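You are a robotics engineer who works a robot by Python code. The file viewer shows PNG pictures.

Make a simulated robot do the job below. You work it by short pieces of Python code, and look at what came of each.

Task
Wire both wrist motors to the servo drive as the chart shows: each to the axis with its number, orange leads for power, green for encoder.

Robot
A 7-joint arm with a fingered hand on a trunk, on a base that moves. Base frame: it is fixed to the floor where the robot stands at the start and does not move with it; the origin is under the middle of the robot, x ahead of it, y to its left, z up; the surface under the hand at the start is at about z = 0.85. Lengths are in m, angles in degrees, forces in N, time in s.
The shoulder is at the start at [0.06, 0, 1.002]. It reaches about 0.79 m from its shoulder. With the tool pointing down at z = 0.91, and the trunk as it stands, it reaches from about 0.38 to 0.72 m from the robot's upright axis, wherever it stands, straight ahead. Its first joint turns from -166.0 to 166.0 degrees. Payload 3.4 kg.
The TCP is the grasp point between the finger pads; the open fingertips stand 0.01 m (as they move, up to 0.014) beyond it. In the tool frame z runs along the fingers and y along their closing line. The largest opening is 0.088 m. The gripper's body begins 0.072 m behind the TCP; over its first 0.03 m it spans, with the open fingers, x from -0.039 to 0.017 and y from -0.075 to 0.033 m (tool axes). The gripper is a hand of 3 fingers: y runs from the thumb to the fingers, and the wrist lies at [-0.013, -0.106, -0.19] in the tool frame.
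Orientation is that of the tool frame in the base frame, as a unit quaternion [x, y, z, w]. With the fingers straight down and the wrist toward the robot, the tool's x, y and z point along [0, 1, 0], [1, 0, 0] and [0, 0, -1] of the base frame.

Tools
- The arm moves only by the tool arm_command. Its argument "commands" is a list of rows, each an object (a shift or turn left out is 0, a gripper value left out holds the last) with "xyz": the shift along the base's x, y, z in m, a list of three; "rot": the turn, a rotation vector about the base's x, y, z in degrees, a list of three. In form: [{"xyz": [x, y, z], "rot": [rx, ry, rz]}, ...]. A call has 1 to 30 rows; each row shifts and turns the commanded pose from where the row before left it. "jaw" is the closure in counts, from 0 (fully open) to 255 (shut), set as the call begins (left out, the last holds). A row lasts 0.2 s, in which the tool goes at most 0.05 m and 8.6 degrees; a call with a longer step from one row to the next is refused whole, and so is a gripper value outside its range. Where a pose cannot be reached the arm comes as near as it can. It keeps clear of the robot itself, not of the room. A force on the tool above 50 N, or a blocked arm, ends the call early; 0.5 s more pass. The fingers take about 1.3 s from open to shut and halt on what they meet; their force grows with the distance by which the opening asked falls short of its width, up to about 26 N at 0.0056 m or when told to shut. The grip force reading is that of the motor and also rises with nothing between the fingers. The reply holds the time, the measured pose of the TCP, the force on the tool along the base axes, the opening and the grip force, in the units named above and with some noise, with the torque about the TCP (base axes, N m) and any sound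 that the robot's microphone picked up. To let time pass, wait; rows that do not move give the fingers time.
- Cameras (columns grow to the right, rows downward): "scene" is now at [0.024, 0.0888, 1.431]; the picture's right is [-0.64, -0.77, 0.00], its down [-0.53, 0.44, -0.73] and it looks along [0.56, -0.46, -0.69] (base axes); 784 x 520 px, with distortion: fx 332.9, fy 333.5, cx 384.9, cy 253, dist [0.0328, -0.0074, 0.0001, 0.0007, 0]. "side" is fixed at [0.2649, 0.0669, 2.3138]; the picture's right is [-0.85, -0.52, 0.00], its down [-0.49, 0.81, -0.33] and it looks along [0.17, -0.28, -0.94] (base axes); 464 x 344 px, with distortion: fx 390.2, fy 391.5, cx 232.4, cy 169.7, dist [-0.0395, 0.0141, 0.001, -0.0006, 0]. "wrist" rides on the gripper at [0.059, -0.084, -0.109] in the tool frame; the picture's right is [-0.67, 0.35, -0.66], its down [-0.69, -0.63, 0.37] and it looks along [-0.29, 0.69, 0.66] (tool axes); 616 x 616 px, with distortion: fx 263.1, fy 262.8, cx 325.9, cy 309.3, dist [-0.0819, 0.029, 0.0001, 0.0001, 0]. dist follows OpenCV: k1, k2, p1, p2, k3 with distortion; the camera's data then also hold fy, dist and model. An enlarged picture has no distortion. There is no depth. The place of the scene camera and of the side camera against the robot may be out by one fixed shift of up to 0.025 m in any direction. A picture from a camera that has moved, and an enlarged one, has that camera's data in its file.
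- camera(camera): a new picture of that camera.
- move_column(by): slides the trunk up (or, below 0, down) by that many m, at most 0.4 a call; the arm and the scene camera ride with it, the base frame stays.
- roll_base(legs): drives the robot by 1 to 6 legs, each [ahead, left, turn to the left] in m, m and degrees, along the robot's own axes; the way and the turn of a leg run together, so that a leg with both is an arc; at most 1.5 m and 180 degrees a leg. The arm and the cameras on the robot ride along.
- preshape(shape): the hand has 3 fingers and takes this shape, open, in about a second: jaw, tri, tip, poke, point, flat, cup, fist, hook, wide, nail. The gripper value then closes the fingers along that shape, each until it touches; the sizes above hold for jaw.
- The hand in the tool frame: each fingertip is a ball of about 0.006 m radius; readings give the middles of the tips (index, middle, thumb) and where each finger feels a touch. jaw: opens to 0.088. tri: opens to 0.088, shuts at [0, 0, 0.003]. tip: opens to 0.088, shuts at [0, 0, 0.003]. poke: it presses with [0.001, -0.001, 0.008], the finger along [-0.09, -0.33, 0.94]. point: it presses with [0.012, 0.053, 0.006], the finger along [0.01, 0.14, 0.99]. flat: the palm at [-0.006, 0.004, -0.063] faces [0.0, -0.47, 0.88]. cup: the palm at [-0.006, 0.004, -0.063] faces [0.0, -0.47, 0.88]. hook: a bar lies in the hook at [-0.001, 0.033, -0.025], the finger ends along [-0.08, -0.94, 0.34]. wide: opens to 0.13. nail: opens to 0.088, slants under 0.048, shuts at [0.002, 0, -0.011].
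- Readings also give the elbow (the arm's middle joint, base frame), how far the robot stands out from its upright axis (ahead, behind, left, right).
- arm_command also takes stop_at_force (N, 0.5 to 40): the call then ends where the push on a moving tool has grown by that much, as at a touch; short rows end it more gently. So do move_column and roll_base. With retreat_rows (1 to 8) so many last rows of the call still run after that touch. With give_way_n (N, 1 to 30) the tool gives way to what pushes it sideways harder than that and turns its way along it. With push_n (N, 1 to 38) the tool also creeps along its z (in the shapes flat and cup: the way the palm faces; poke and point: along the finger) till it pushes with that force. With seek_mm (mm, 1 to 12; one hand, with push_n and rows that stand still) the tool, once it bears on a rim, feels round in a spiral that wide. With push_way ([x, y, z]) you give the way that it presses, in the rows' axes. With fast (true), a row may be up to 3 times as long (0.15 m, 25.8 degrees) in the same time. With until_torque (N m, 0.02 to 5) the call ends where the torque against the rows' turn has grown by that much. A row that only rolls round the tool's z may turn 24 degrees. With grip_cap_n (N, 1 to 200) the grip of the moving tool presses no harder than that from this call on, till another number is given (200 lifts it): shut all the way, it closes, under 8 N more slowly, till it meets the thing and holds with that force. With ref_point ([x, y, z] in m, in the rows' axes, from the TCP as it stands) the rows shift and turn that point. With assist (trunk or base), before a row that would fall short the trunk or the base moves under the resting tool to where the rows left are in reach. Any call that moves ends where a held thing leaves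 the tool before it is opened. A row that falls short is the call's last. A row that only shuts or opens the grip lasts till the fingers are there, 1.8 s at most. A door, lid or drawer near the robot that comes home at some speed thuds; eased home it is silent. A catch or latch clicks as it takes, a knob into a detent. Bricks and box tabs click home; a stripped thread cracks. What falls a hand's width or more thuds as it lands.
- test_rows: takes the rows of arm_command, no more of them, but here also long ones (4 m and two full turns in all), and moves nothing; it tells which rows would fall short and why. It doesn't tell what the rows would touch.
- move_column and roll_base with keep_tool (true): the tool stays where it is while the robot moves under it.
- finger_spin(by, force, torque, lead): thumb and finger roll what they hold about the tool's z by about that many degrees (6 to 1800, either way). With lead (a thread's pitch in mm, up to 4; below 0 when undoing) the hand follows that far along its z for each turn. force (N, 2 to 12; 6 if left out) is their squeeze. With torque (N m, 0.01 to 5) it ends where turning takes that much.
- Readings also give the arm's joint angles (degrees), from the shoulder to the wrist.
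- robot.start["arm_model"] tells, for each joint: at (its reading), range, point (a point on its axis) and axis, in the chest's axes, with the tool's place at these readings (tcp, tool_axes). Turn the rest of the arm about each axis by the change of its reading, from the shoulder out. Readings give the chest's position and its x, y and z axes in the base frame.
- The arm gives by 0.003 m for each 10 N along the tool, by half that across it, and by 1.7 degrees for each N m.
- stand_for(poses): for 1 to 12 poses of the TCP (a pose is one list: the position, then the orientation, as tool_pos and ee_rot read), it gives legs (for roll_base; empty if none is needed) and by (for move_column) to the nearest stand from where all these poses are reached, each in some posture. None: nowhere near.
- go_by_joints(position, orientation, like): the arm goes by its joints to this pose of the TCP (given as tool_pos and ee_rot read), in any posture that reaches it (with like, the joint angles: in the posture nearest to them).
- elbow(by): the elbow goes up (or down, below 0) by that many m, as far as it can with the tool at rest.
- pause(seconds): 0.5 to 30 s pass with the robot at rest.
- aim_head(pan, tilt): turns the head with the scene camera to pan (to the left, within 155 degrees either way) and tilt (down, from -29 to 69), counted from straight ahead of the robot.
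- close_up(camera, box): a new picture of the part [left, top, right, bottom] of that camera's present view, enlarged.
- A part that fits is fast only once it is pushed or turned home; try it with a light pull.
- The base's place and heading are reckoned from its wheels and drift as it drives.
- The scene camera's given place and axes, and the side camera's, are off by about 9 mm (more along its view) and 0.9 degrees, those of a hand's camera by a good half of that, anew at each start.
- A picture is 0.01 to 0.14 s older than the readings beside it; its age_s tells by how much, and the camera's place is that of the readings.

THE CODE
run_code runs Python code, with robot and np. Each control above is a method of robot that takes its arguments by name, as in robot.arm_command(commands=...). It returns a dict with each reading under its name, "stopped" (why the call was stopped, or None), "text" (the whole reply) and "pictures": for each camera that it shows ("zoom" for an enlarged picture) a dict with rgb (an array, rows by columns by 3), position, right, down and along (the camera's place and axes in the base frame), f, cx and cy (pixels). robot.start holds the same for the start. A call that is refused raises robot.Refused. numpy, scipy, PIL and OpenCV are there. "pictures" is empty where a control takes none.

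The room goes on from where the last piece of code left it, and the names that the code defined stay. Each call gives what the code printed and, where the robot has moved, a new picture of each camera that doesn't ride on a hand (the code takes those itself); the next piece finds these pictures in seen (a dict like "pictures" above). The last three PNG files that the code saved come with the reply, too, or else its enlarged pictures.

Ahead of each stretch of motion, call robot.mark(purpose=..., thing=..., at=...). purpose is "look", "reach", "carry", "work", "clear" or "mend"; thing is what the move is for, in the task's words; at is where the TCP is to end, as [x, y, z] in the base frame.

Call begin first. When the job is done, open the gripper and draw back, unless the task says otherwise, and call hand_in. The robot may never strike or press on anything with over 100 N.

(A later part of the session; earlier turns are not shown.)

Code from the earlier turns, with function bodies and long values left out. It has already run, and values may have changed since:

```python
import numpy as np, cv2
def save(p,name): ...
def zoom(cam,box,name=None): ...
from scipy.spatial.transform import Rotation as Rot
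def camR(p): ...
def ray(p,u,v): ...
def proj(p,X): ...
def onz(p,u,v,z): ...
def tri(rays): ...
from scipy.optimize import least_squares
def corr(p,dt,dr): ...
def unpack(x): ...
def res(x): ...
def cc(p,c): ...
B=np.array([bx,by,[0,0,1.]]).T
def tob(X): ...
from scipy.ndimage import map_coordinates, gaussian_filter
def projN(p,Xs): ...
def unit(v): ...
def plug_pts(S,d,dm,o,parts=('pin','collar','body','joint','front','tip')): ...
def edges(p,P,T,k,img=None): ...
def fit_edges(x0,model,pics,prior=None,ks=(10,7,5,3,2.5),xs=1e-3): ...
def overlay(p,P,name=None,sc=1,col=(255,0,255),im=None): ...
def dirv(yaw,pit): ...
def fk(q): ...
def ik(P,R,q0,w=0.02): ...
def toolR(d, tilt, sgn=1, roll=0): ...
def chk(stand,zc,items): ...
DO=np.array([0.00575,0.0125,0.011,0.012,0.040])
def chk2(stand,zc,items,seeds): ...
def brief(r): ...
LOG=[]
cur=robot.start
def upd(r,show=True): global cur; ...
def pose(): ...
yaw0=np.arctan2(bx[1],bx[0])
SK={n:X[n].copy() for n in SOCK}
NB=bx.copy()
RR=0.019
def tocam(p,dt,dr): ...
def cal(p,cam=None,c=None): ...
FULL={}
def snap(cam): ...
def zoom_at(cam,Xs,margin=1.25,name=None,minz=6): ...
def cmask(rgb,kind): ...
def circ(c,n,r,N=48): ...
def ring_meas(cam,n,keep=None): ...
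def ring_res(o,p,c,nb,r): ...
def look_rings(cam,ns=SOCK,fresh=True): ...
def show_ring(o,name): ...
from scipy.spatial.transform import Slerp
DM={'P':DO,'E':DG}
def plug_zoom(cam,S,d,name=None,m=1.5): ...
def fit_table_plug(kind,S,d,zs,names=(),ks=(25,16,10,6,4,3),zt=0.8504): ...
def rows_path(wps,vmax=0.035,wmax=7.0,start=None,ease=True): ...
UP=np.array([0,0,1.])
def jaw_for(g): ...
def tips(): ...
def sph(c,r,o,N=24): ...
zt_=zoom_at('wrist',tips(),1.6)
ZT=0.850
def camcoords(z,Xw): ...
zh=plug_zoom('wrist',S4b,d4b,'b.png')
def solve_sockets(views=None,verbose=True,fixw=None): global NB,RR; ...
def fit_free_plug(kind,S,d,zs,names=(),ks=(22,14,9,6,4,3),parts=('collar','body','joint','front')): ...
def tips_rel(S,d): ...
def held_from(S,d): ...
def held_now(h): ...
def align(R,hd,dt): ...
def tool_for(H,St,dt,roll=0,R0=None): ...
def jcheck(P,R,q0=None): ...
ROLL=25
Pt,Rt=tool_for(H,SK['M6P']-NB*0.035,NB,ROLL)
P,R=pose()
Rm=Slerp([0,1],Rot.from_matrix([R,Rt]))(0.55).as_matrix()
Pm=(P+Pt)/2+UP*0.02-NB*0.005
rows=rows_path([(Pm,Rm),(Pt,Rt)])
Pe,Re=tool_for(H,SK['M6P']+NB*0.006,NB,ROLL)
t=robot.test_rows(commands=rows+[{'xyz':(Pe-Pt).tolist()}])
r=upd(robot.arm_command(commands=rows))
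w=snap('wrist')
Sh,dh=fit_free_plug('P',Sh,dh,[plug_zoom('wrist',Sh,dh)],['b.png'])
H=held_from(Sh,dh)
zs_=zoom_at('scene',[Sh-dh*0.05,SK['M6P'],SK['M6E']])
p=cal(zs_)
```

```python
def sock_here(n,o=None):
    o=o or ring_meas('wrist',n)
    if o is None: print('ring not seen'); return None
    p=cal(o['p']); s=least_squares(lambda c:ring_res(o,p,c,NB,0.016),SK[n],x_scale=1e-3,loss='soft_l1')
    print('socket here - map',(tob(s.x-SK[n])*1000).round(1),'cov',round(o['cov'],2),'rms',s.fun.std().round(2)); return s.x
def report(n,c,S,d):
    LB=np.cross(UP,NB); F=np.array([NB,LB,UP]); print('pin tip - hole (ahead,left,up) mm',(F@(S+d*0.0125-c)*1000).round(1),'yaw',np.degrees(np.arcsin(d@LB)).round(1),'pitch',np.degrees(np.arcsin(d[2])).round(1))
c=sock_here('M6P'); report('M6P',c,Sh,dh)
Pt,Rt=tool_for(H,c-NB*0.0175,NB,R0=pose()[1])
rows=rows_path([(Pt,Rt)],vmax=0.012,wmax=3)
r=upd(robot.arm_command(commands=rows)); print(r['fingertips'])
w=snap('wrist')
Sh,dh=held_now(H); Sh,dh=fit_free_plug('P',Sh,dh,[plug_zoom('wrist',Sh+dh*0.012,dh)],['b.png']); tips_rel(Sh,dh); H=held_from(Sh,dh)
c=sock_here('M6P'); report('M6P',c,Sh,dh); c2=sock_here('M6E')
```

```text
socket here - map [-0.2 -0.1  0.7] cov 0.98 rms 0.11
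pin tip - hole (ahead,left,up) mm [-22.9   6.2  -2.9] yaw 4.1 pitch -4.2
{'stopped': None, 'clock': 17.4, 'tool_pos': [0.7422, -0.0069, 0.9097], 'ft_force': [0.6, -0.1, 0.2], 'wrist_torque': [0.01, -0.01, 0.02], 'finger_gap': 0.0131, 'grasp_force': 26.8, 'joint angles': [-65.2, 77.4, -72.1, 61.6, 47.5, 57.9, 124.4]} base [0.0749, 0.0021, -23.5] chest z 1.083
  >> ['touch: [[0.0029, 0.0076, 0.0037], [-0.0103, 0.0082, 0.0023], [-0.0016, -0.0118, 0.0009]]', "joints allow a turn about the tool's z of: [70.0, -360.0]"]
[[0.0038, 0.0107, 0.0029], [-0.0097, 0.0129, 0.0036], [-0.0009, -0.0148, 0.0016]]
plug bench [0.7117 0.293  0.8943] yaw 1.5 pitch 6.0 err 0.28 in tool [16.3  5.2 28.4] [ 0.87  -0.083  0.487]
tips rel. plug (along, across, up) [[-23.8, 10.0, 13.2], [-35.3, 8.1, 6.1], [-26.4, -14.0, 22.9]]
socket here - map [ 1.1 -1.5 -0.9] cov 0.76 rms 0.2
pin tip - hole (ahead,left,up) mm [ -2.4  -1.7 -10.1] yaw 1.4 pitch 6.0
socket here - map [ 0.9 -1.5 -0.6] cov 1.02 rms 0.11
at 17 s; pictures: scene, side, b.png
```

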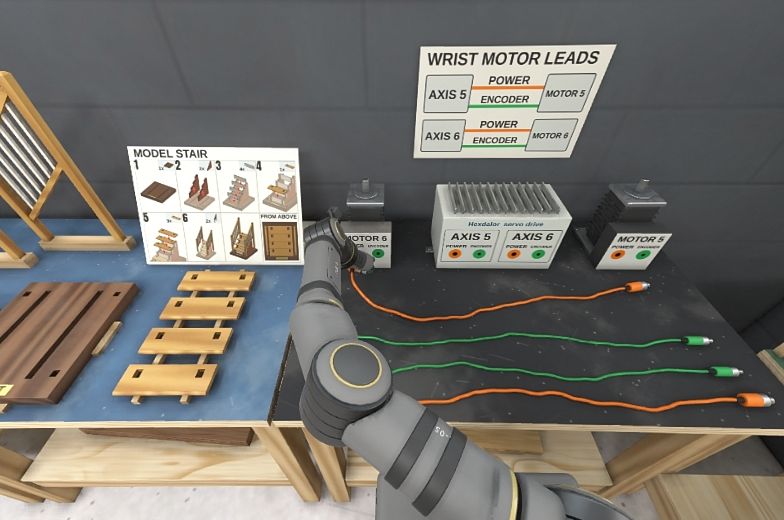

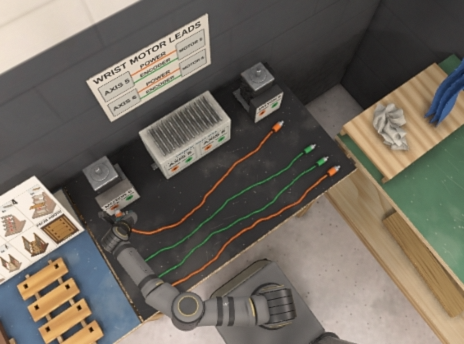

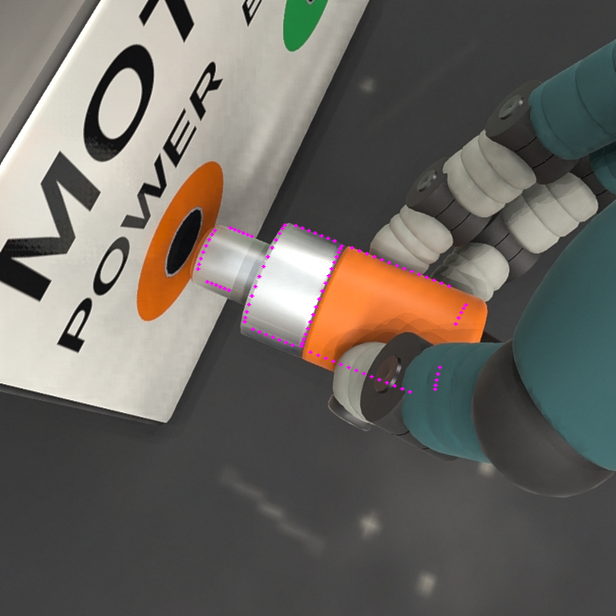

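```python
def colsig(rgb,kind):
    f=rgb.astype(float); mx=f.max(-1)+8
    s=((f[...,0]-f[...,2]) if kind=='P' else (f[...,1]-np.maximum(f[...,0],f[...,2]*0.9))*1.6)
    if kind=='E': s=s*(f[...,1]>f[...,2]*1.15+3)
    return np.repeat(gaussian_filter(np.clip(s,0,None),0.8)[...,None],3,-1)*0.6
def body_pts(S,d,dm,o,dense=True):
    rp,Lp,R,Lc,Lb=dm; w=o-S; w=w-d*(w@d); D=np.linalg.norm(w); e1=w/D; e2=np.cross(d,e1); P=[];T=[]; a=np.arccos(R/D)
    for sg in (1,-1):
        for s in np.linspace(-Lb+0.004,-Lc-0.001,30): P.append(S+d*s+R*(np.cos(a)*e1+sg*np.sin(a)*e2)); T.append(d)
    for a in np.radians(np.linspace(-76,76,36)): P.append(S-d*Lc+R*(np.cos(a)*e1+np.sin(a)*e2)); T.append(-np.sin(a)*e1+np.cos(a)*e2)
    return np.array(P),np.array(T)
def fit_plug(kind,S,d,zs,names=(),ks=(14,9,6,4,3),flat=False,sig=(.006,.15),zt=None,metal=True):
    dm=DM[kind]; ps=[cal(z) for z in zs]; cs=[colsig(p['rgb'],kind) for p in ps]; ims=[gaussian_filter(p['rgb'].astype(float),(0.8,0.8,0)) for p in ps]
    x=np.r_[S,np.arctan2(d[1],d[0]),0 if flat else np.arcsin(d[2])]; xi=x.copy(); sg=np.array([sig[0]]*3+[sig[1],0.003 if flat else sig[1]])
    m1=lambda x,p: body_pts(x[:3],dirv(x[3],x[4]),dm,p['position'])
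    m2=lambda x,p: plug_pts(x[:3],dirv(x[3],x[4]),dm,p['position'],('collar',))
    for it,k in enumerate(list(ks)+[2.5]):
        E=[(m1,p,edges(p,*m1(x,p),k,c),1.0) for p,c in zip(ps,cs)]
        if it==len(ks) and metal: E+=[(m2,p,edges(p,*m2(x,p),2,im),0.7) for p,im in zip(ps,ims)]
        def rr(x):
            r=[((projN(p,m(x,p)[0])-e[0])*e[1]).sum(1)*e[2]*w for m,p,e,w in E]+[(x-xi)/sg*0.5]
            if zt is not None: r.append([(x[2]-zt-dm[2])/0.001])
            return np.concatenate(r)
        s=least_squares(rr,x,loss='cauchy',f_scale=max(0.4,k/6),x_scale=1e-3); x=s.x
    S,d=x[:3],dirv(x[3],x[4]); e=E[0][2]; good=(np.abs(s.fun[:96])<0.8)&(e[2]>0.5)
    for p,nm in zip(ps,names): overlay(p,plug_pts(S,d,dm,p['position'],('pin','tip','front','collar','body','joint','rear'))[0],nm)
    P,R=pose()
    print('plug bench',tob(S).round(4),'yaw',np.degrees(x[3]-yaw0).round(1),'pitch',np.degrees(x[4]).round(1),'inl',good[:30].sum(),good[30:60].sum(),good[60:].sum(),'in tool',(R.T@(S-P)*1000).round(1),(R.T@d).round(3))
    return S,d
H=(np.array([17.3,-1.7,18.2])/1000,unit([0.829,-0.017,0.559]))
Sh,dh=held_now(H); zz=plug_zoom('wrist',Sh+dh*0.005,dh,m=1.2)
Sh,dh=fit_plug('P',Sh,dh,[zz],['a.png']); tips_rel(Sh,dh); report('M6P',c,Sh,dh)
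S2,d2=fit_plug('P',Sh,dh,[zz],metal=False); report('M6P',c,S2,d2)
snap('scene'); zs_=zoom_at('scene',[Sh-dh*0.05,SK['M6P'],SK['M6E']]); p=cal(zs_); overlay(p,np.vstack([plug_pts(Sh,dh,DO,p['position'],('body','rear'))[0],circ(SK['M6E'],NB,RR)[0]]),'c.png');
```

```text
plug bench [0.7089 0.2956 0.9055] yaw 0.5 pitch 1.6 inl 21 7 36 in tool [18.9 -1.8 19.3] [ 0.839 -0.035  0.543]
tips rel. plug (along, across, up) [[-22.0, 12.9, 0.1], [-33.1, 11.2, -7.9], [-25.8, -10.9, 9.6]]
pin tip - hole (ahead,left,up) mm [-5.1  0.6  0.1] yaw 0.4 pitch 1.6
plug bench [0.7089 0.2956 0.9054] yaw 0.5 pitch 1.6 inl 21 7 36 in tool [18.9 -1.8 19.3] [ 0.839 -0.035  0.543]
pin tip - hole (ahead,left,up) mm [-5.1  0.6  0.1] yaw 0.4 pitch 1.6
at 17 s; pictures: a.png, c.png
```

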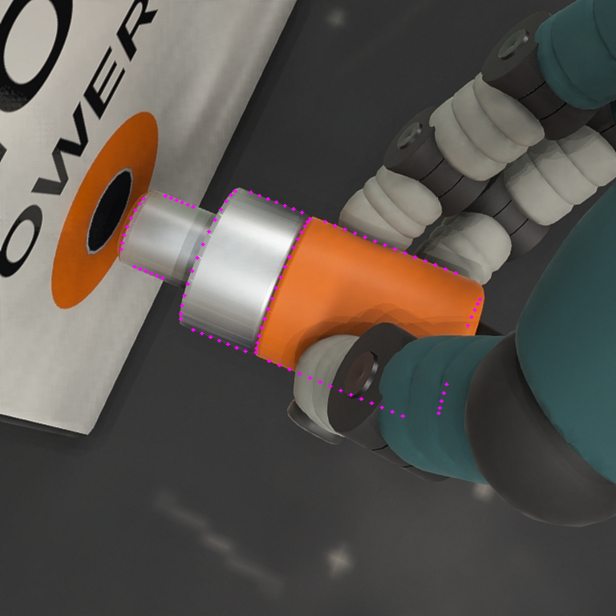

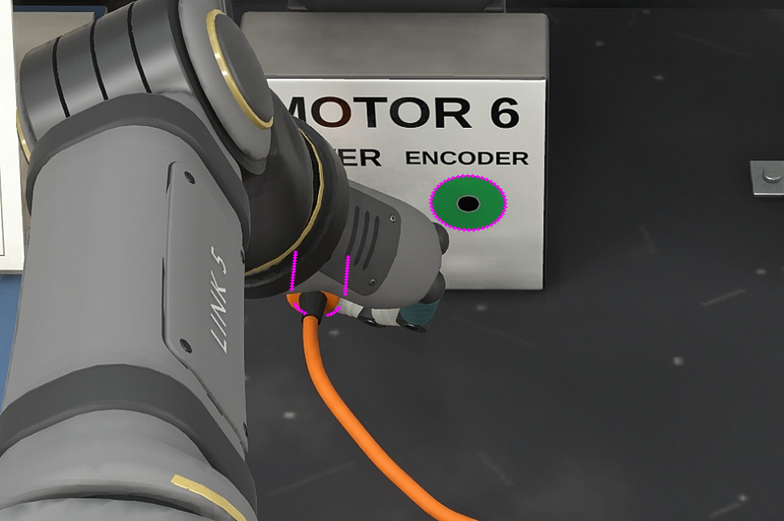

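```python
robot.mark(purpose='work',thing='push the orange plug into the POWER socket of motor 6',at=(pose()[0]+NB*0.0176).tolist())
LB=np.cross(UP,NB)
P0_=pose()[0]
rows=[{'xyz':(NB*0.002-LB*0.0005).tolist()}]+[{'xyz':(NB*0.0028).tolist()}]*6
r=upd(robot.arm_command(commands=rows,stop_at_force=12)); print('moved',(tob(pose()[0]-P0_)*1000).round(1),'F',tob(r['ft_force']))
w=snap('wrist'); Sh,dh=held_now(H)
Sh,dh=fit_plug('P',Sh,dh,[plug_zoom('wrist',Sh+dh*0.005,dh,m=1.2)],['a.png']); tips_rel(Sh,dh)
c2=sock_here('M6E'); c=c2+SK['M6P']-SK['M6E']; report('M6P',c,Sh,dh)
```

```text
{'stopped': "stopped in row 6: the force on the tool changed by as much as was asked; the commanded pose now lies on the row's line, as far along as the tool got", 'clock': 19.1, 'tool_pos': [0.7481, -0.0102, 0.9117], 'ft_force': [-4.8, 1.1, -0.7], 'wrist_torque': [-0.01, 0.01, 0.04], 'finger_gap': 0.0129, 'grasp_force': 25.9, 'joint angles': [-62.8, 78.0, -71.8, 58.0, 47.0, 59.2, 125.1]} base [0.075, 0.0021, -23.5] chest z 1.084
  >> ['touch: [[0.0046, 0.0067, 0.0038], [-0.0093, 0.0095, 0.003], [-0.0045, -0.0122, 0.0027]]', "joints allow a turn about the tool's z of: [60.0, -360.0]", "stopped in row 6: the force on the tool changed by as much as was asked; the commanded pose now lies on the row's line, as far along as the tool got"]
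moved [ 6.7 -0.6  2. ] F [-4.8373 -0.9225 -0.7   ]
plug bench [0.7145 0.2971 0.9068] yaw 5.0 pitch 5.1 inl 17 7 36 in tool [17.2 -3.6 19.8] [ 0.847 -0.134  0.514]
tips rel. plug (along, across, up) [[-20.3, 11.7, 4.4], [-31.4, 12.0, -3.8], [-24.8, -11.8, 10.9]]
socket here - map [ 1.6 -1.3 -0.6] cov 1.02 rms 0.09
pin tip - hole (ahead,left,up) mm [-0.2  2.9  2. ] yaw 4.9 pitch 5.1
at 19 s; pictures: scene, side, a.png
```

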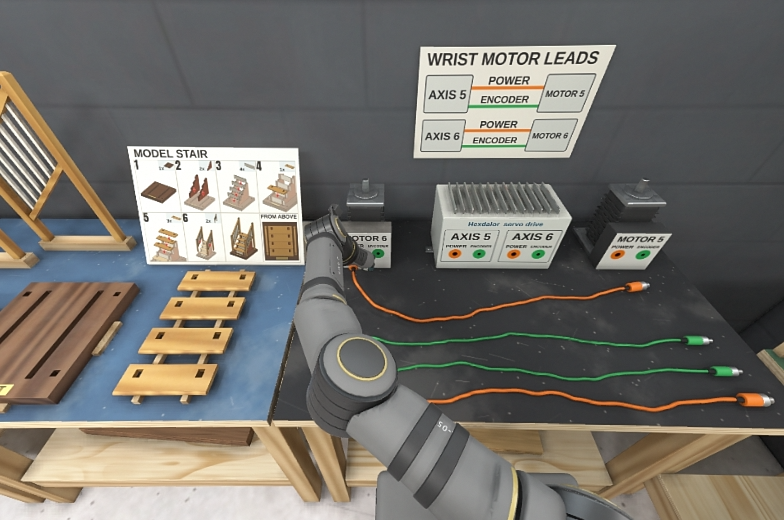

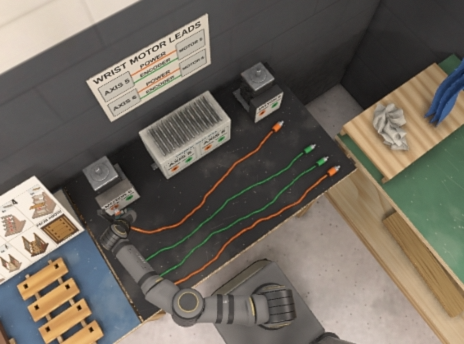

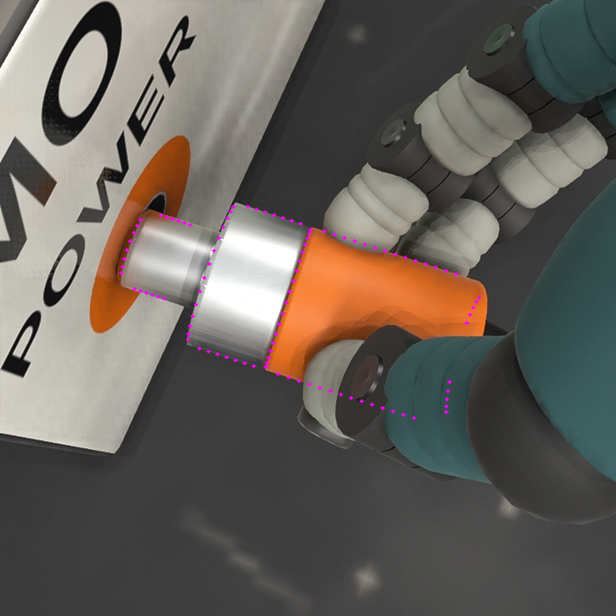

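```python
robot.mark(purpose='mend',thing='line the orange plug up again with the POWER socket of motor 6',at=(pose()[0]-NB*0.003-UP*0.002).tolist())
def measure(n,kind,name='a.png',ref=None,ks=(14,9,6,4,3)):
    global H,Sh,dh,cS
    snap('wrist'); Sh,dh=held_now(H)
    Sh,dh=fit_plug(kind,Sh,dh,[plug_zoom('wrist',Sh+dh*0.005,dh,m=1.2)],[name],ks=ks); H=held_from(Sh,dh)
    cs=[]
    for m in ([n,n[:2]+('E' if n[2]=='P' else 'P')] if ref is None else ref):
        o=ring_meas('wrist',m)
        if o is not None and o['cov']>0.6: cs.append((sock_here(m,o)+SK[n]-SK[m],o['cov']**4*(2 if m==n else 1)))
    cS=np.average([c for c,w in cs],0,[w for c,w in cs]) if cs else SK[n].copy()
    if not cs: print('no ring seen, using map')
    report(n,cS,Sh,dh)
def step(rows,**k):
    P0_,R0_=pose(); r=upd(robot.arm_command(commands=rows,**k)); 
    print('asked',(tob(np.sum([x.get('xyz',[0,0,0]) for x in rows],0))*1000).round(1),'moved',(tob(pose()[0]-P0_)*1000).round(1),'turn',tob(np.degrees(Rot.from_matrix(pose()[1]@R0_.T).as_rotvec())).round(2),'F',tob(r['ft_force']).round(1)); return r
r=step([{'xyz':(-NB*0.003).tolist()},{'xyz':(-UP*0.0018-LB*0.001).tolist()}])
measure('M6P','P')
```

```text
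{'stopped': 'stopped in row 2: the held thing left the tool; the commanded pose is now the measured one', 'clock': 20.4, 'tool_pos': [0.7462, -0.0095, 0.9098], 'ft_force': [0.1, 0.1, -0.4], 'wrist_torque': [0.0, 0.0, 0.01], 'finger_gap': 0.0, 'grasp_force': 13.9, 'joint angles': [-63.7, 77.7, -71.7, 59.7, 47.0, 58.5, 124.7]} base [0.075, 0.0021, -23.5] chest z 1.0838
  >> ["joints allow a turn about the tool's z of: [60.0, -360.0]", 'stopped in row 2: the held thing left the tool; the commanded pose is now the measured one']
asked [-3.  -1.  -1.8] moved [-2.  -0.1 -1.9] turn [0. 0. 0.] F [ 0.1  0.1 -0.4]
plug bench [0.7116 0.2947 0.9053] yaw 1.7 pitch 0.4 inl 0 0 0 in tool [17.3 -1.6 18.2] [ 0.826 -0.047  0.562]
socket here - map [ 1.9 -1.3 -1.5] cov 0.99 rms 0.15
socket here - map [ 1.9 -1.4 -1.5] cov 1.02 rms 0.15
pin tip - hole (ahead,left,up) mm [-3.3 -0.2  0.4] yaw 1.5 pitch 0.4
at 21 s; pictures: scene, side, a.png
```

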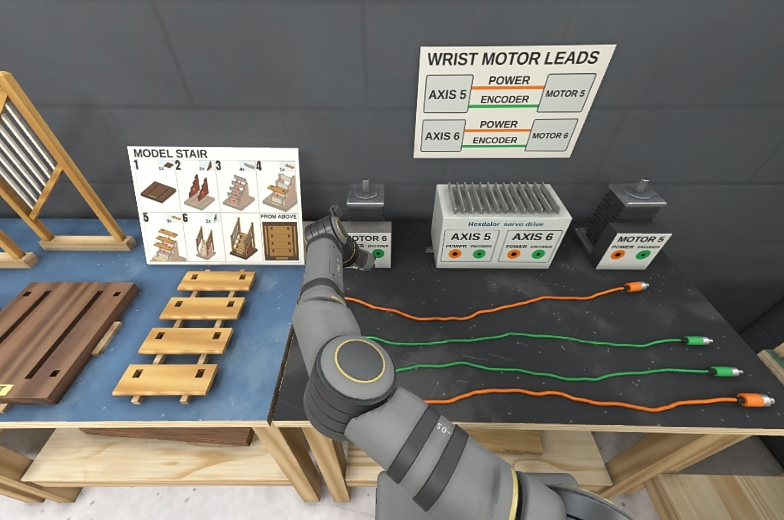

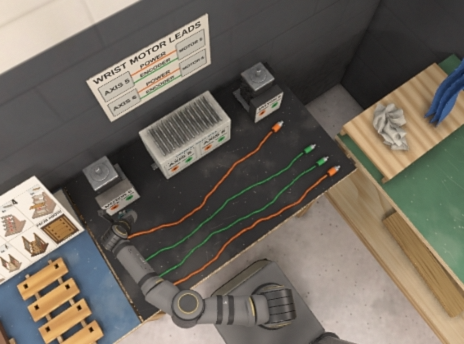

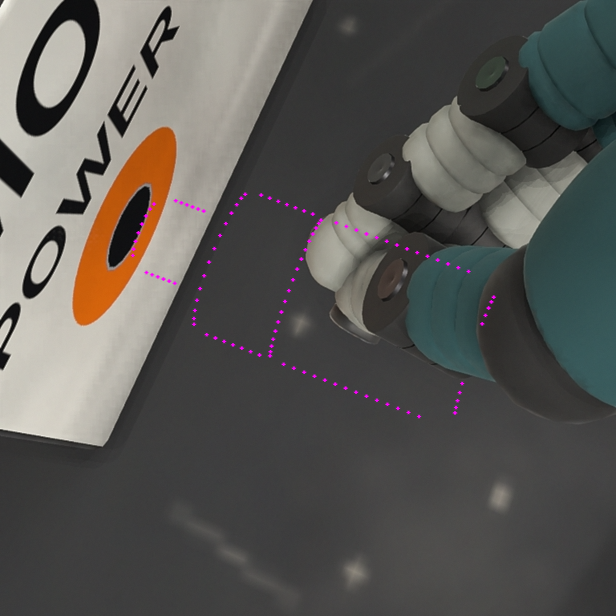

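```python
w=snap('wrist'); save(w,'a.png')
snap('side'); zoom_at('side',[B@np.array([0.72,0.42,0.86]),B@np.array([0.5,0.2,0.86])],1.2,'b.png')
snap('scene'); zoom_at('scene',[B@np.array([0.72,0.42,0.86]),B@np.array([0.5,0.2,0.86])],1.2,'c.png')
print(cur['text'])
```

```text
clock: 20.4
tool_pos: [0.7462, -0.0095, 0.9098]
ee_rot: [0.901, -0.261, 0.318, -0.139]
ft_force: [0.1, 0.1, -0.4]
wrist_torque: [0.0, 0.0, 0.01]
finger_gap: 0.0
grasp_force: 13.9
shape: jaw
fingertips: [[0.005, 0.004, 0.0042], [-0.0088, 0.0041, 0.0028], [-0.0002, -0.0065, 0.0032]]
joint angles: [-63.7, 77.7, -71.7, 59.7, 47.0, 58.5, 124.7]
elbow: [0.3477, 0.1189, 1.1322]
joints allow a turn about the tool's z of: [60.0, -360.0]
trunk travel left (down, up): [-0.557, 0.033]
robot x, y, heading: [0.075, 0.0021, -23.5]
stands out: [0.634, 0.261, 0.343, 0.278]
chest position: [0.0781, 0.0056, 1.0838]
chest axes: [[0.9168, -0.3993, 0.0001], [0.3993, 0.9168, -0.0013], [0.0004, 0.0012, 1.0]]
head pan, tilt: [-0.1, 43.1]
stopped in row 2: the held thing left the tool; the commanded pose is now the measured one
at 21 s; pictures: a.png, b.png, c.png
```

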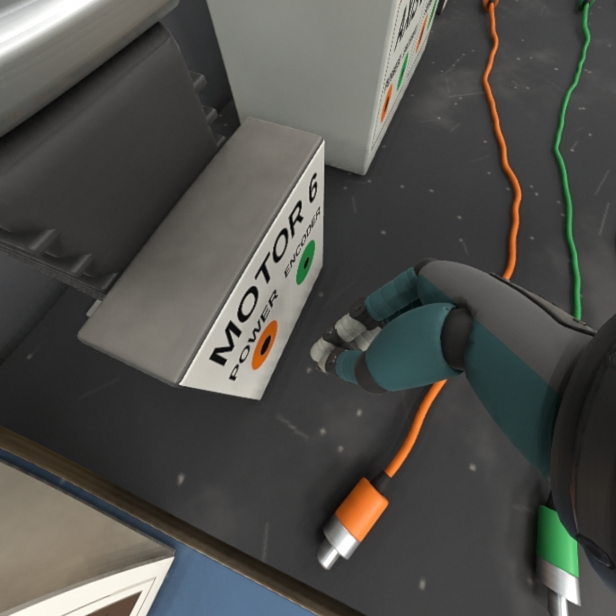

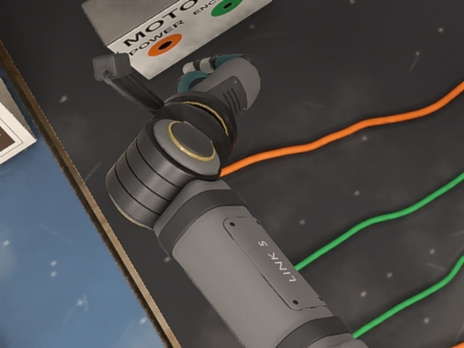

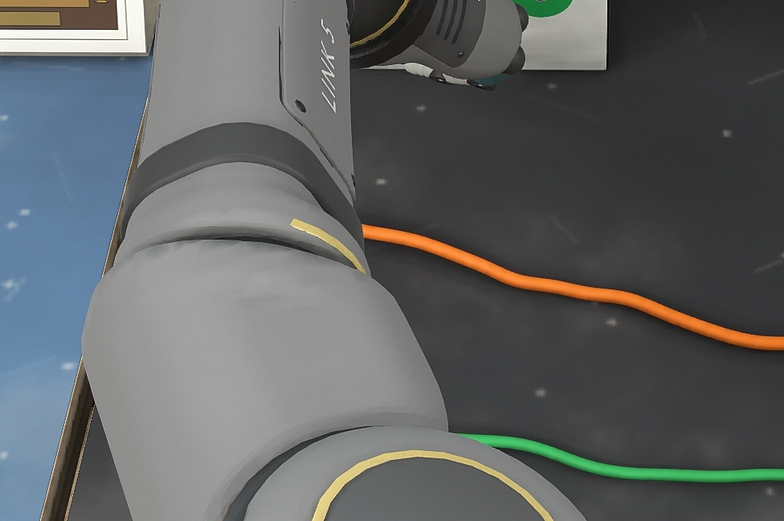

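```python
def guess(cam,uvS,uvR,kind):
    p=cal(FULL[cam]); z=ZT+DM[kind][2]; a=onz(p,*uvS,z); b=onz(p,*uvR,z); return a,unit(a-b)
S4,d4=guess('wrist',(335,546),(373,487),'P')
S4,d4=fit_plug('P',S4,d4,[plug_zoom('wrist',S4,d4)],['a.png'],flat=True,zt=ZT,ks=(25,16,10,6,4,3))
p=cal(FULL['wrist'])
for uv in [(0,428),(175,545),(340,614)]: print('edge',[tob(onz(p,*uv,z)).round(3) for z in (0.85,0.865)])
for L in LOG[3:]: print(L['clock'],L['finger_gap'],L['grasp_force'],L['fingertips'],L.get('touch'))
```

```text
plug bench [0.6435 0.3876 0.86  ] yaw 69.1 pitch -0.0 inl 30 30 36 in tool [-84.7 -66.   45.9] [ 0.067 -0.856  0.513]
edge [array([0.899, 0.42 , 0.85 ]), array([0.883, 0.413, 0.865])]
edge [array([0.739, 0.432, 0.85 ]), array([0.735, 0.424, 0.865])]
edge [array([0.626, 0.423, 0.85 ]), array([0.63 , 0.416, 0.865])]
8.9 0.0406 0.0 [[0.0055, 0.0256, 0.0027], [-0.0086, 0.0264, 0.003], [0.0003, -0.0269, 0.0027]] None
10.3 0.0406 0.0 [[0.0055, 0.0256, 0.0027], [-0.0086, 0.0264, 0.003], [0.0003, -0.0269, 0.0027]] [None, [-0.0122, 0.025, 0.0095], None]
11.7 0.018 9.4 [[0.0041, 0.0123, 0.0041], [-0.0089, 0.0125, 0.004], [-0.0007, -0.0199, 0.0025]] [None, [-0.0089, 0.0085, 0.0029], [-0.0003, -0.0143, 0.0031]]
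12.9 0.0136 26.1 [[0.0035, 0.0124, 0.0025], [-0.0107, 0.0125, 0.0031], [-0.0002, -0.0157, 0.0023]] [[0.0032, 0.0085, 0.0035], [-0.0096, 0.0091, 0.0018], [-0.0003, -0.0114, 0.0026]]
16.2 0.0131 26.3 [[0.0038, 0.0107, 0.0029], [-0.0097, 0.0129, 0.0036], [-0.0009, -0.0148, 0.0016]] [[0.0026, 0.0079, 0.0046], [-0.0098, 0.0091, 0.0025], [-0.001, -0.012, 0.0017]]
17.4 0.0131 26.8 [[0.0038, 0.0107, 0.0029], [-0.0097, 0.0129, 0.0036], [-0.0009, -0.0148, 0.0016]] [[0.0029, 0.0076, 0.0037], [-0.0103, 0.0082, 0.0023], [-0.0016, -0.0118, 0.0009]]
19.1 0.0129 25.9 [[0.0056, 0.0079, 0.0024], [-0.0072, 0.013, 0.0033], [-0.0029, -0.0153, 0.0016]] [[0.0046, 0.0067, 0.0038], [-0.0093, 0.0095, 0.003], [-0.0045, -0.0122, 0.0027]]
20.4 0.0 13.9 [[0.005, 0.004, 0.0042], [-0.0088, 0.0041, 0.0028], [-0.0002, -0.0065, 0.0032]] None
at 21 s; pictures: a.png
```

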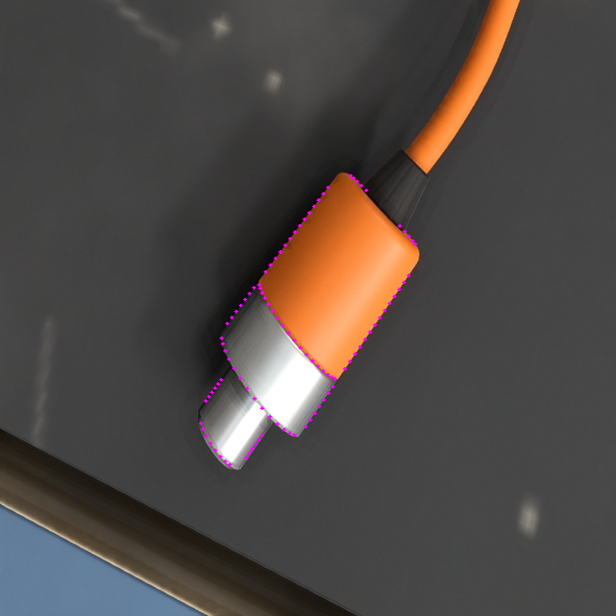

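```python
def tool_ray_x(z,uv,x):
    P,R=z['tool']; o,d=ray(cal(z),*uv); o=R.T@(o-P); d=R.T@d; return (o+d*(x-o[0])/d[0])*1000
for nm,uv,x in [('idx tip',(360,232),0.0041),('idx DIP',(392,167),0.012),('idx PIP',(478,92),0.014),('thumb tip',(312,392),-0.0005),('thumb IP',(333,398),0.008),('thumb MCP',(490,425),0.0)]:
    print(nm,tool_ray_x(zh,uv,x).round(1))
for nm,uv,x in [('open idx tip',(367,123),0.0055),('idx DIP',(408,30),0.013),('thumb tip',(243,452),0.0),('thumb IP',(277,460),0.008),('thumb MCP',(525,470),0.0)]:
    print(nm,tool_ray_x(zt_,uv,x).round(1))
print('cam in tool',pose()[1].T@(cal(FULL['wrist'])['position']-pose()[0]))
snap('scene'); zoom_at('scene',tips(),8,'a.png'); zoom_at('wrist',tips(),5,'b.png');
```

```text
idx tip [ 4.1 18.3  8.5]
idx DIP [12.  21.3 -6.7]
idx PIP [ 14.   28.3 -27.1]
thumb tip [ -0.5 -16.3   7.3]
thumb IP [  8.  -28.  -13.9]
thumb MCP [  0.  -31.  -37.1]
open idx tip [ 5.5 24.9  3.1]
idx DIP [ 13.   29.5 -10.1]
thumb tip [  0.  -24.5   6. ]
thumb IP [  8.  -34.5 -14.9]
thumb MCP [  0.  -34.2 -39.2]
cam in tool [ 0.0649 -0.0865 -0.1082]
at 21 s; pictures: a.png, b.png
```

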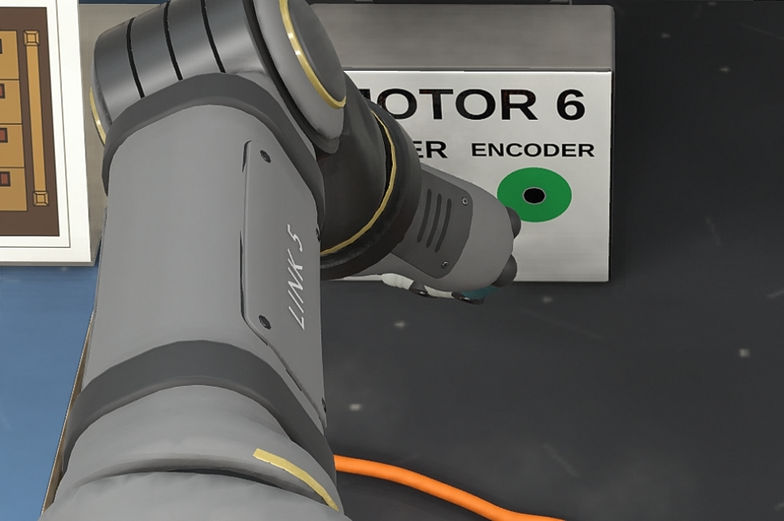

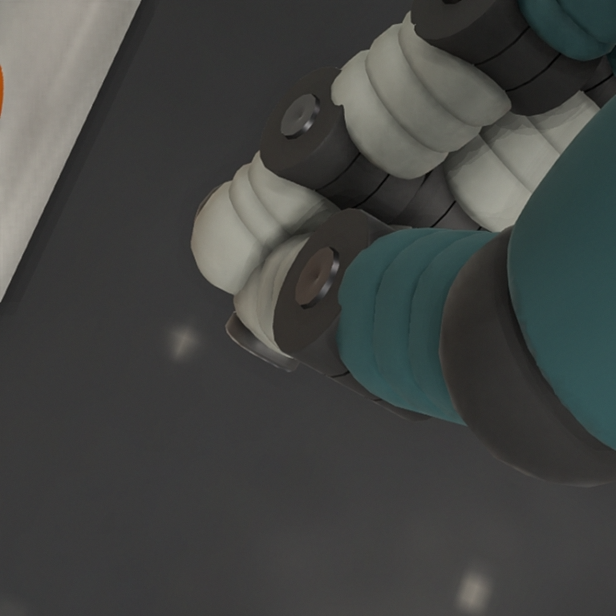

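```python
TILT=18; GROLL=-4; GS=0.0255
def grasp_pose(S,d,sgn=1,h=0.011,tilt=None):
    R=toolR(d,TILT if tilt is None else tilt,sgn,GROLL*sgn); P=S-d*GS; P[2]=ZT+h; return P,R
Pg,Rg=grasp_pose(S4,d4)
robot.mark(purpose='mend',thing='pick up the fallen orange plug again',at=Pg.tolist())
P,R=pose(); sl=Slerp([0,1],Rot.from_matrix([R,Rg]))
rows=rows_path([(P-NB*0.03+UP*0.008+LB*0.012,sl(0.22).as_matrix()),(Pg+UP*0.03,Rg)])
print(len(rows),robot.test_rows(commands=rows+[{'xyz':[0,0,-0.03]}])['text'])
r=step(rows,jaw=jaw_for(0.040),grip_cap_n=16)
w=snap('wrist'); save(w,'b.png')
S4,d4=fit_plug('P',S4,d4,[plug_zoom('wrist',S4,d4)],['a.png'],flat=True,zt=ZT)
look_rings('wrist',fresh=False);
```

```text
12 every row is in reach
fingertips at the last pose, as now bent (base frame): [[0.732, 0.082, 0.86], [0.724, 0.071, 0.857], [0.726, 0.077, 0.86]]
{'stopped': None, 'clock': 23.8, 'tool_pos': [0.7265, 0.0774, 0.8899], 'ft_force': [-0.1, 0.7, -0.3], 'wrist_torque': [-0.01, -0.05, -0.02], 'finger_gap': 0.0403, 'grasp_force': 0.2, 'joint angles': [-73.5, 63.2, -53.5, 81.1, 32.1, 20.7, 54.3]} base [0.0749, 0.0021, -23.5] chest z 1.0838
  >> ["joints allow a turn about the tool's z of: [50.0, -140.0]"]
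asked [-52.7  72.4 -18.8] moved [-53.   71.6 -19.9] turn [-34.33  -3.24  71.08] F [-0.4  0.6 -0.3]
plug bench [0.6436 0.3895 0.8612] yaw 69.3 pitch 0.0 inl 30 16 36 in tool [18.1 -2.5 35.9] [ 0.952 -0.002  0.306]
wrist []
at 24 s; pictures: scene, side, b.png, a.png
```

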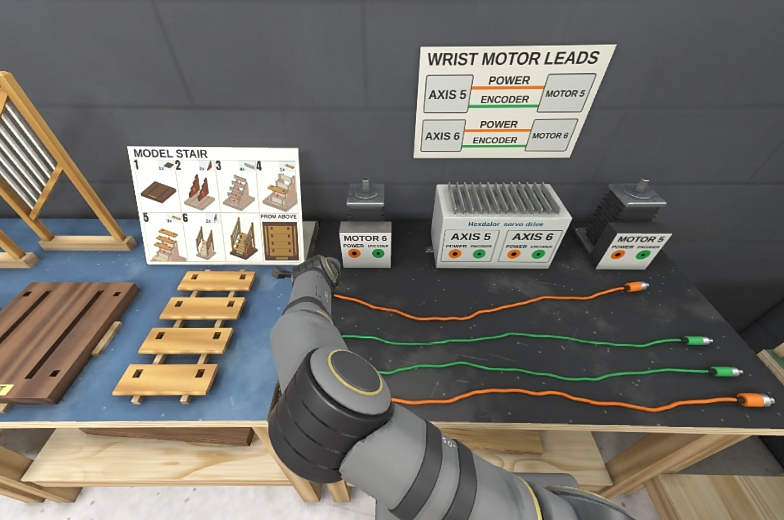

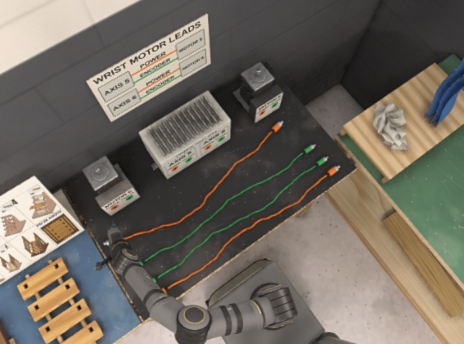

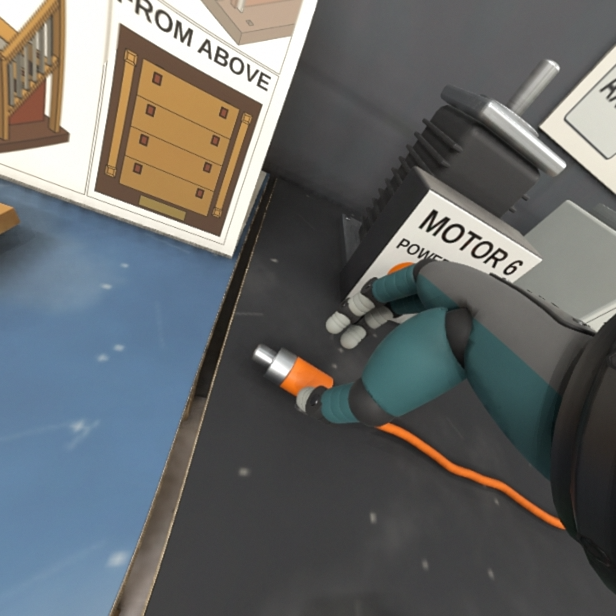

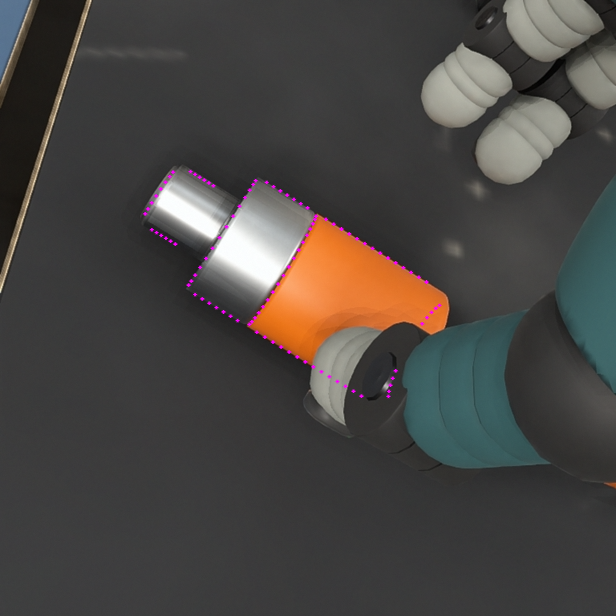

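```python
Pg,Rg=grasp_pose(S4,d4,h=0.0108)
r=step(rows_path([(Pg,Rg)],vmax=0.012)); print(r['fingertips']); tips_rel(S4,d4); print('tip heights',((tips()[:,2]-ZT)*1000).round(1))
```

```text
{'stopped': None, 'clock': 25.0, 'tool_pos': [0.7277, 0.0787, 0.8631], 'ft_force': [-0.5, 0.9, 0.7], 'wrist_torque': [-0.01, 0.04, 0.01], 'finger_gap': 0.0403, 'grasp_force': 0.1, 'joint angles': [-72.5, 67.0, -51.9, 79.7, 32.9, 18.4, 55.7]} base [0.0749, 0.0021, -23.5] chest z 1.0838
  >> ['touch: [-, -, [-0.0051, -0.0285, 0.0094]]', "joints allow a turn about the tool's z of: [50.0, -70.0]"]
asked [  0.5   2.7 -29.1] moved [  0.6   1.7 -26.8] turn [ 0.   -0.16 -0.02] F [-0.8  0.6  0.7]
[[0.0047, 0.0258, 0.0027], [-0.009, 0.025, 0.0029], [-0.0002, -0.027, 0.0026]]
tips rel. plug (along, across, up) [[-21.2, 26.3, 2.6], [-34.2, 25.8, -1.8], [-25.8, -26.3, -2.5]]
tip heights [13.8  9.3  8.7]
at 25 s; pictures: scene, side
```

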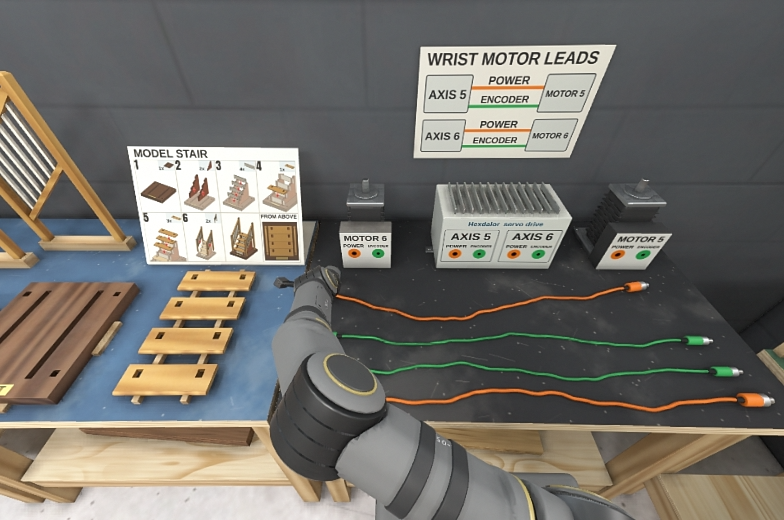

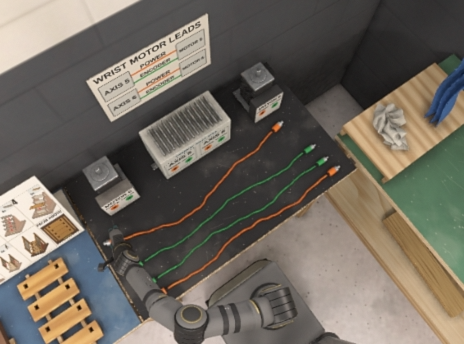

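```python
r=step([{'xyz':[0,0,-0.0028],'rot':(d4*2.2).tolist()}]+[{}]*6,jaw=255,grip_cap_n=16); print(r['fingertips']); print('tip heights',((tips()[:,2]-ZT)*1000).round(1))
def tips_rel(S,d):
    P,R=pose(); e=unit(R[:,1]-d*(R[:,1]@d)); u=np.cross(e,d); u=u*np.sign(-u@R[:,2])
    print('tips rel. plug (along, across, inward)',[((t-S)@np.array([d,e,u]).T*1000).round(1).tolist() for t in tips()])
snap('wrist'); Sh,dh=fit_plug('P',S4,d4,[plug_zoom('wrist',S4,d4,m=1.2)],['a.png']); tips_rel(Sh,dh); H=held_from(Sh,dh)
```

```text
{'stopped': None, 'clock': 27.1, 'tool_pos': [0.7288, 0.0794, 0.8615], 'ft_force': [2.3, -0.8, 5.0], 'wrist_torque': [-0.14, -0.05, 0.0], 'finger_gap': 0.019, 'grasp_force': 15.8, 'joint angles': [-70.3, 65.9, -50.0, 78.5, 33.1, 19.6, 54.3]} base [0.0749, 0.0021, -23.5] chest z 1.0838
  >> ['mean force: [1.59, -1.71, 5.84]', 'touch: [[0.0046, 0.0104, 0.0033], [-0.0117, 0.0104, 0.0075], [-0.0003, -0.0113, 0.0019]]', "joints allow a turn about the tool's z of: [50.0, -130.0]"]
asked [ 0.   0.  -2.8] moved [ 0.7  1.1 -1.6] turn [0.93 1.82 0.07] F [2.4 0.2 5. ]
[[0.0048, 0.0144, 0.0034], [-0.0086, 0.0129, 0.0028], [-0.0001, -0.0165, 0.0028]]
tip heights [10.3  6.6  8.2]
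plug bench [0.6444 0.3885 0.8609] yaw 69.4 pitch 0.1 inl 30 7 34 in tool [23.1  0.3  8.2] [ 0.951 -0.005  0.31 ]
tips rel. plug (along, across, inward) [[-19.0, 14.0, -1.1], [-31.9, 12.5, -4.7], [-23.7, -16.9, -2.1]]
at 27 s; pictures: scene, side, a.png
```

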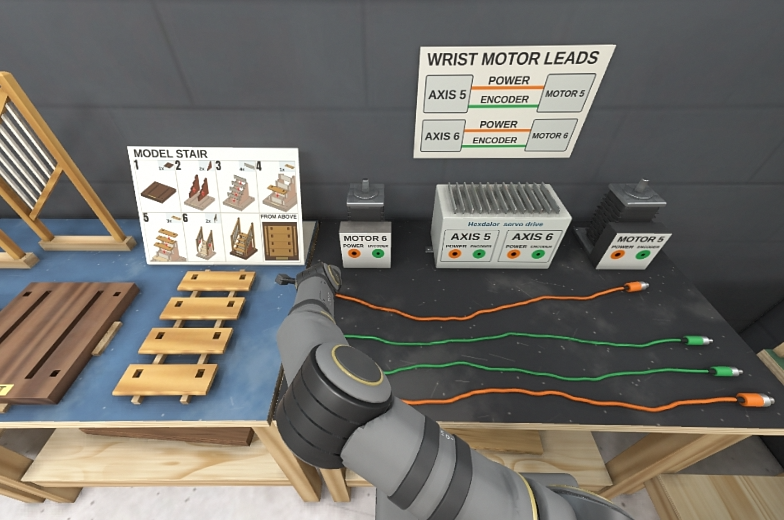

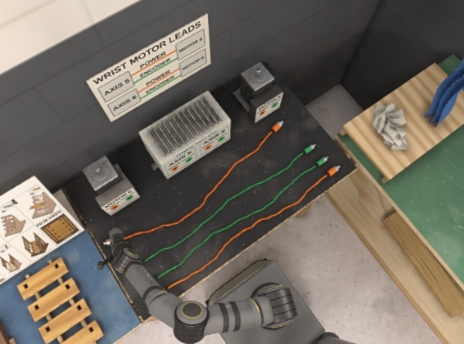

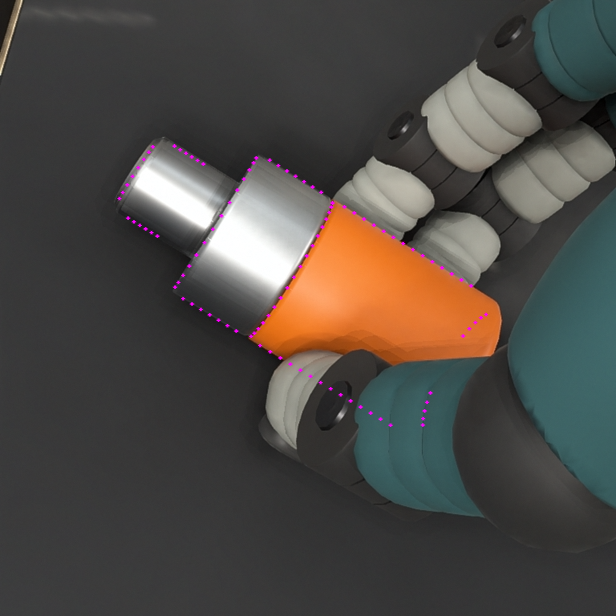

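```python
robot.mark(purpose='carry',thing='orange power plug to the POWER socket of motor 6',at=(SK['M6P']-NB*0.024).tolist())
ROLL=27
Pt,Rt=tool_for(H,SK['M6P']-NB*0.032,NB,ROLL); print(jcheck(*tool_for(H,SK['M6P'],NB,ROLL)))
P,R=pose(); sl=Slerp([0,1],Rot.from_matrix([R,Rt]))
rows=rows_path([(P+UP*0.022,sl(0.04).as_matrix()),((P+Pt)/2-NB*0.008+UP*0.022,sl(0.6).as_matrix()),(Pt,Rt)]); print(len(rows))
t=robot.test_rows(commands=rows+[{'xyz':(NB*0.04).tolist()}]); print(t['text'])
if 'every row' in t['text']:
    r=step(rows); print(r['fingertips'])
    measure('M6P','P'); tips_rel(Sh,dh)
```

```text
(array([-29.,  74.,  -1.,  25., -16.,  75., 132.]), np.float64(0.0))
11
would fall short: row 12 (row 12: the arm is stretched; short by 0.004 m and 0.0 degrees; no clear posture reaches the last pose from here; it does with the base 0.1 m ahead and 0.0 to the left; it does with the tool turned by [5.0, -14.0, -2.0] degrees about the base axes; with assist the robot looks for a place from which the rows are in reach)
fingertips at the last pose, as now bent (base frame): [[0.768, -0.026, 0.897], [0.757, -0.018, 0.894], [0.775, 0.001, 0.91]]
at 27 s; pictures: scene, side
```

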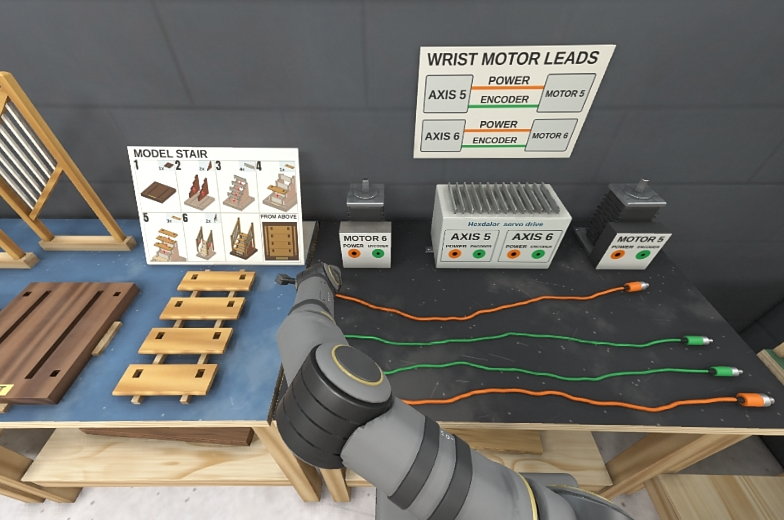

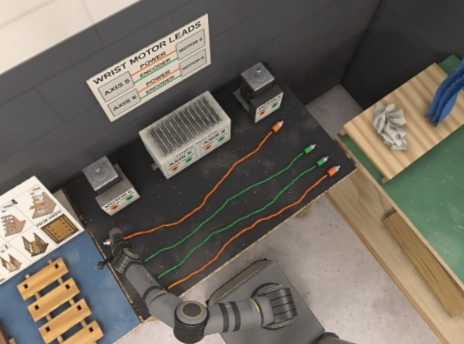

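```python
for ROLL in (35,42,50): print(ROLL,jcheck(*tool_for(H,SK['M6P'],NB,ROLL)))
ROLL=42
Pt,Rt=tool_for(H,SK['M6P']-NB*0.032,NB,ROLL)
P,R=pose(); sl=Slerp([0,1],Rot.from_matrix([R,Rt]))
rows=rows_path([(P+UP*0.022,sl(0.04).as_matrix()),((P+Pt)/2-NB*0.008+UP*0.022,sl(0.6).as_matrix()),(Pt,Rt)]); print(len(rows))
t=robot.test_rows(commands=rows+[{'xyz':(NB*0.045).tolist()}]); print(t['text'])
if 'every row' in t['text']:
    r=step(rows); print(r['fingertips'])
    measure('M6P','P'); tips_rel(Sh,dh)
```

```text
35 (array([-30.,  65., -11.,  41.,   1.,  63., 127.]), np.float64(0.1))
42 (array([-30.,  61., -13.,  49.,  11.,  56., 121.]), np.float64(0.1))
50 (array([-29.,  59., -16.,  56.,  24.,  51., 113.]), np.float64(0.1))
12
every row is in reach
fingertips at the last pose, as now bent (base frame): [[0.774, -0.026, 0.894], [0.763, -0.017, 0.892], [0.778, -0.003, 0.914]]
{'stopped': None, 'clock': 30.1, 'tool_pos': [0.7299, 0.0032, 0.9047], 'ft_force': [0.1, -1.0, -1.3], 'wrist_torque': [-0.01, -0.02, -0.01], 'finger_gap': 0.019, 'grasp_force': 11.6, 'joint angles': [-53.0, 64.1, -53.8, 64.9, 52.7, 58.5, 103.4]} base [0.0749, 0.0021, -23.5] chest z 1.0816
  >> ['touch: [[0.0044, 0.0096, 0.0026], [-0.0091, 0.0091, 0.0013], [-0.0006, -0.0116, 0.0017]]', "joints allow a turn about the tool's z of: [40.0, -50.0]"]
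asked [ 33.5 -69.4  45.8] moved [ 31.6 -69.3  43.2] turn [ 38.03  26.76 -65.38] F [ 0.5 -0.9 -1.3]
[[0.0048, 0.0144, 0.0034], [-0.0086, 0.0129, 0.0028], [-0.0001, -0.0165, 0.0028]]
plug bench [0.6928 0.2982 0.9049] yaw 2.1 pitch -1.5 inl 30 6 36 in tool [24.2 -1.5  8.8] [ 0.938 -0.01   0.345]
socket here - map [ 1.4 -1.2  0.2] cov 0.94 rms 0.22
socket here - map [ 1.2 -1.2  0.4] cov 0.97 rms 0.14
pin tip - hole (ahead,left,up) mm [-21.5   3.4  -2.2] yaw 2.0 pitch -1.5
tips rel. plug (along, across, inward) [[-20.2, 15.7, -1.6], [-33.0, 14.1, -5.7], [-24.7, -15.2, -2.7]]
at 30 s; pictures: scene, side, a.png
```

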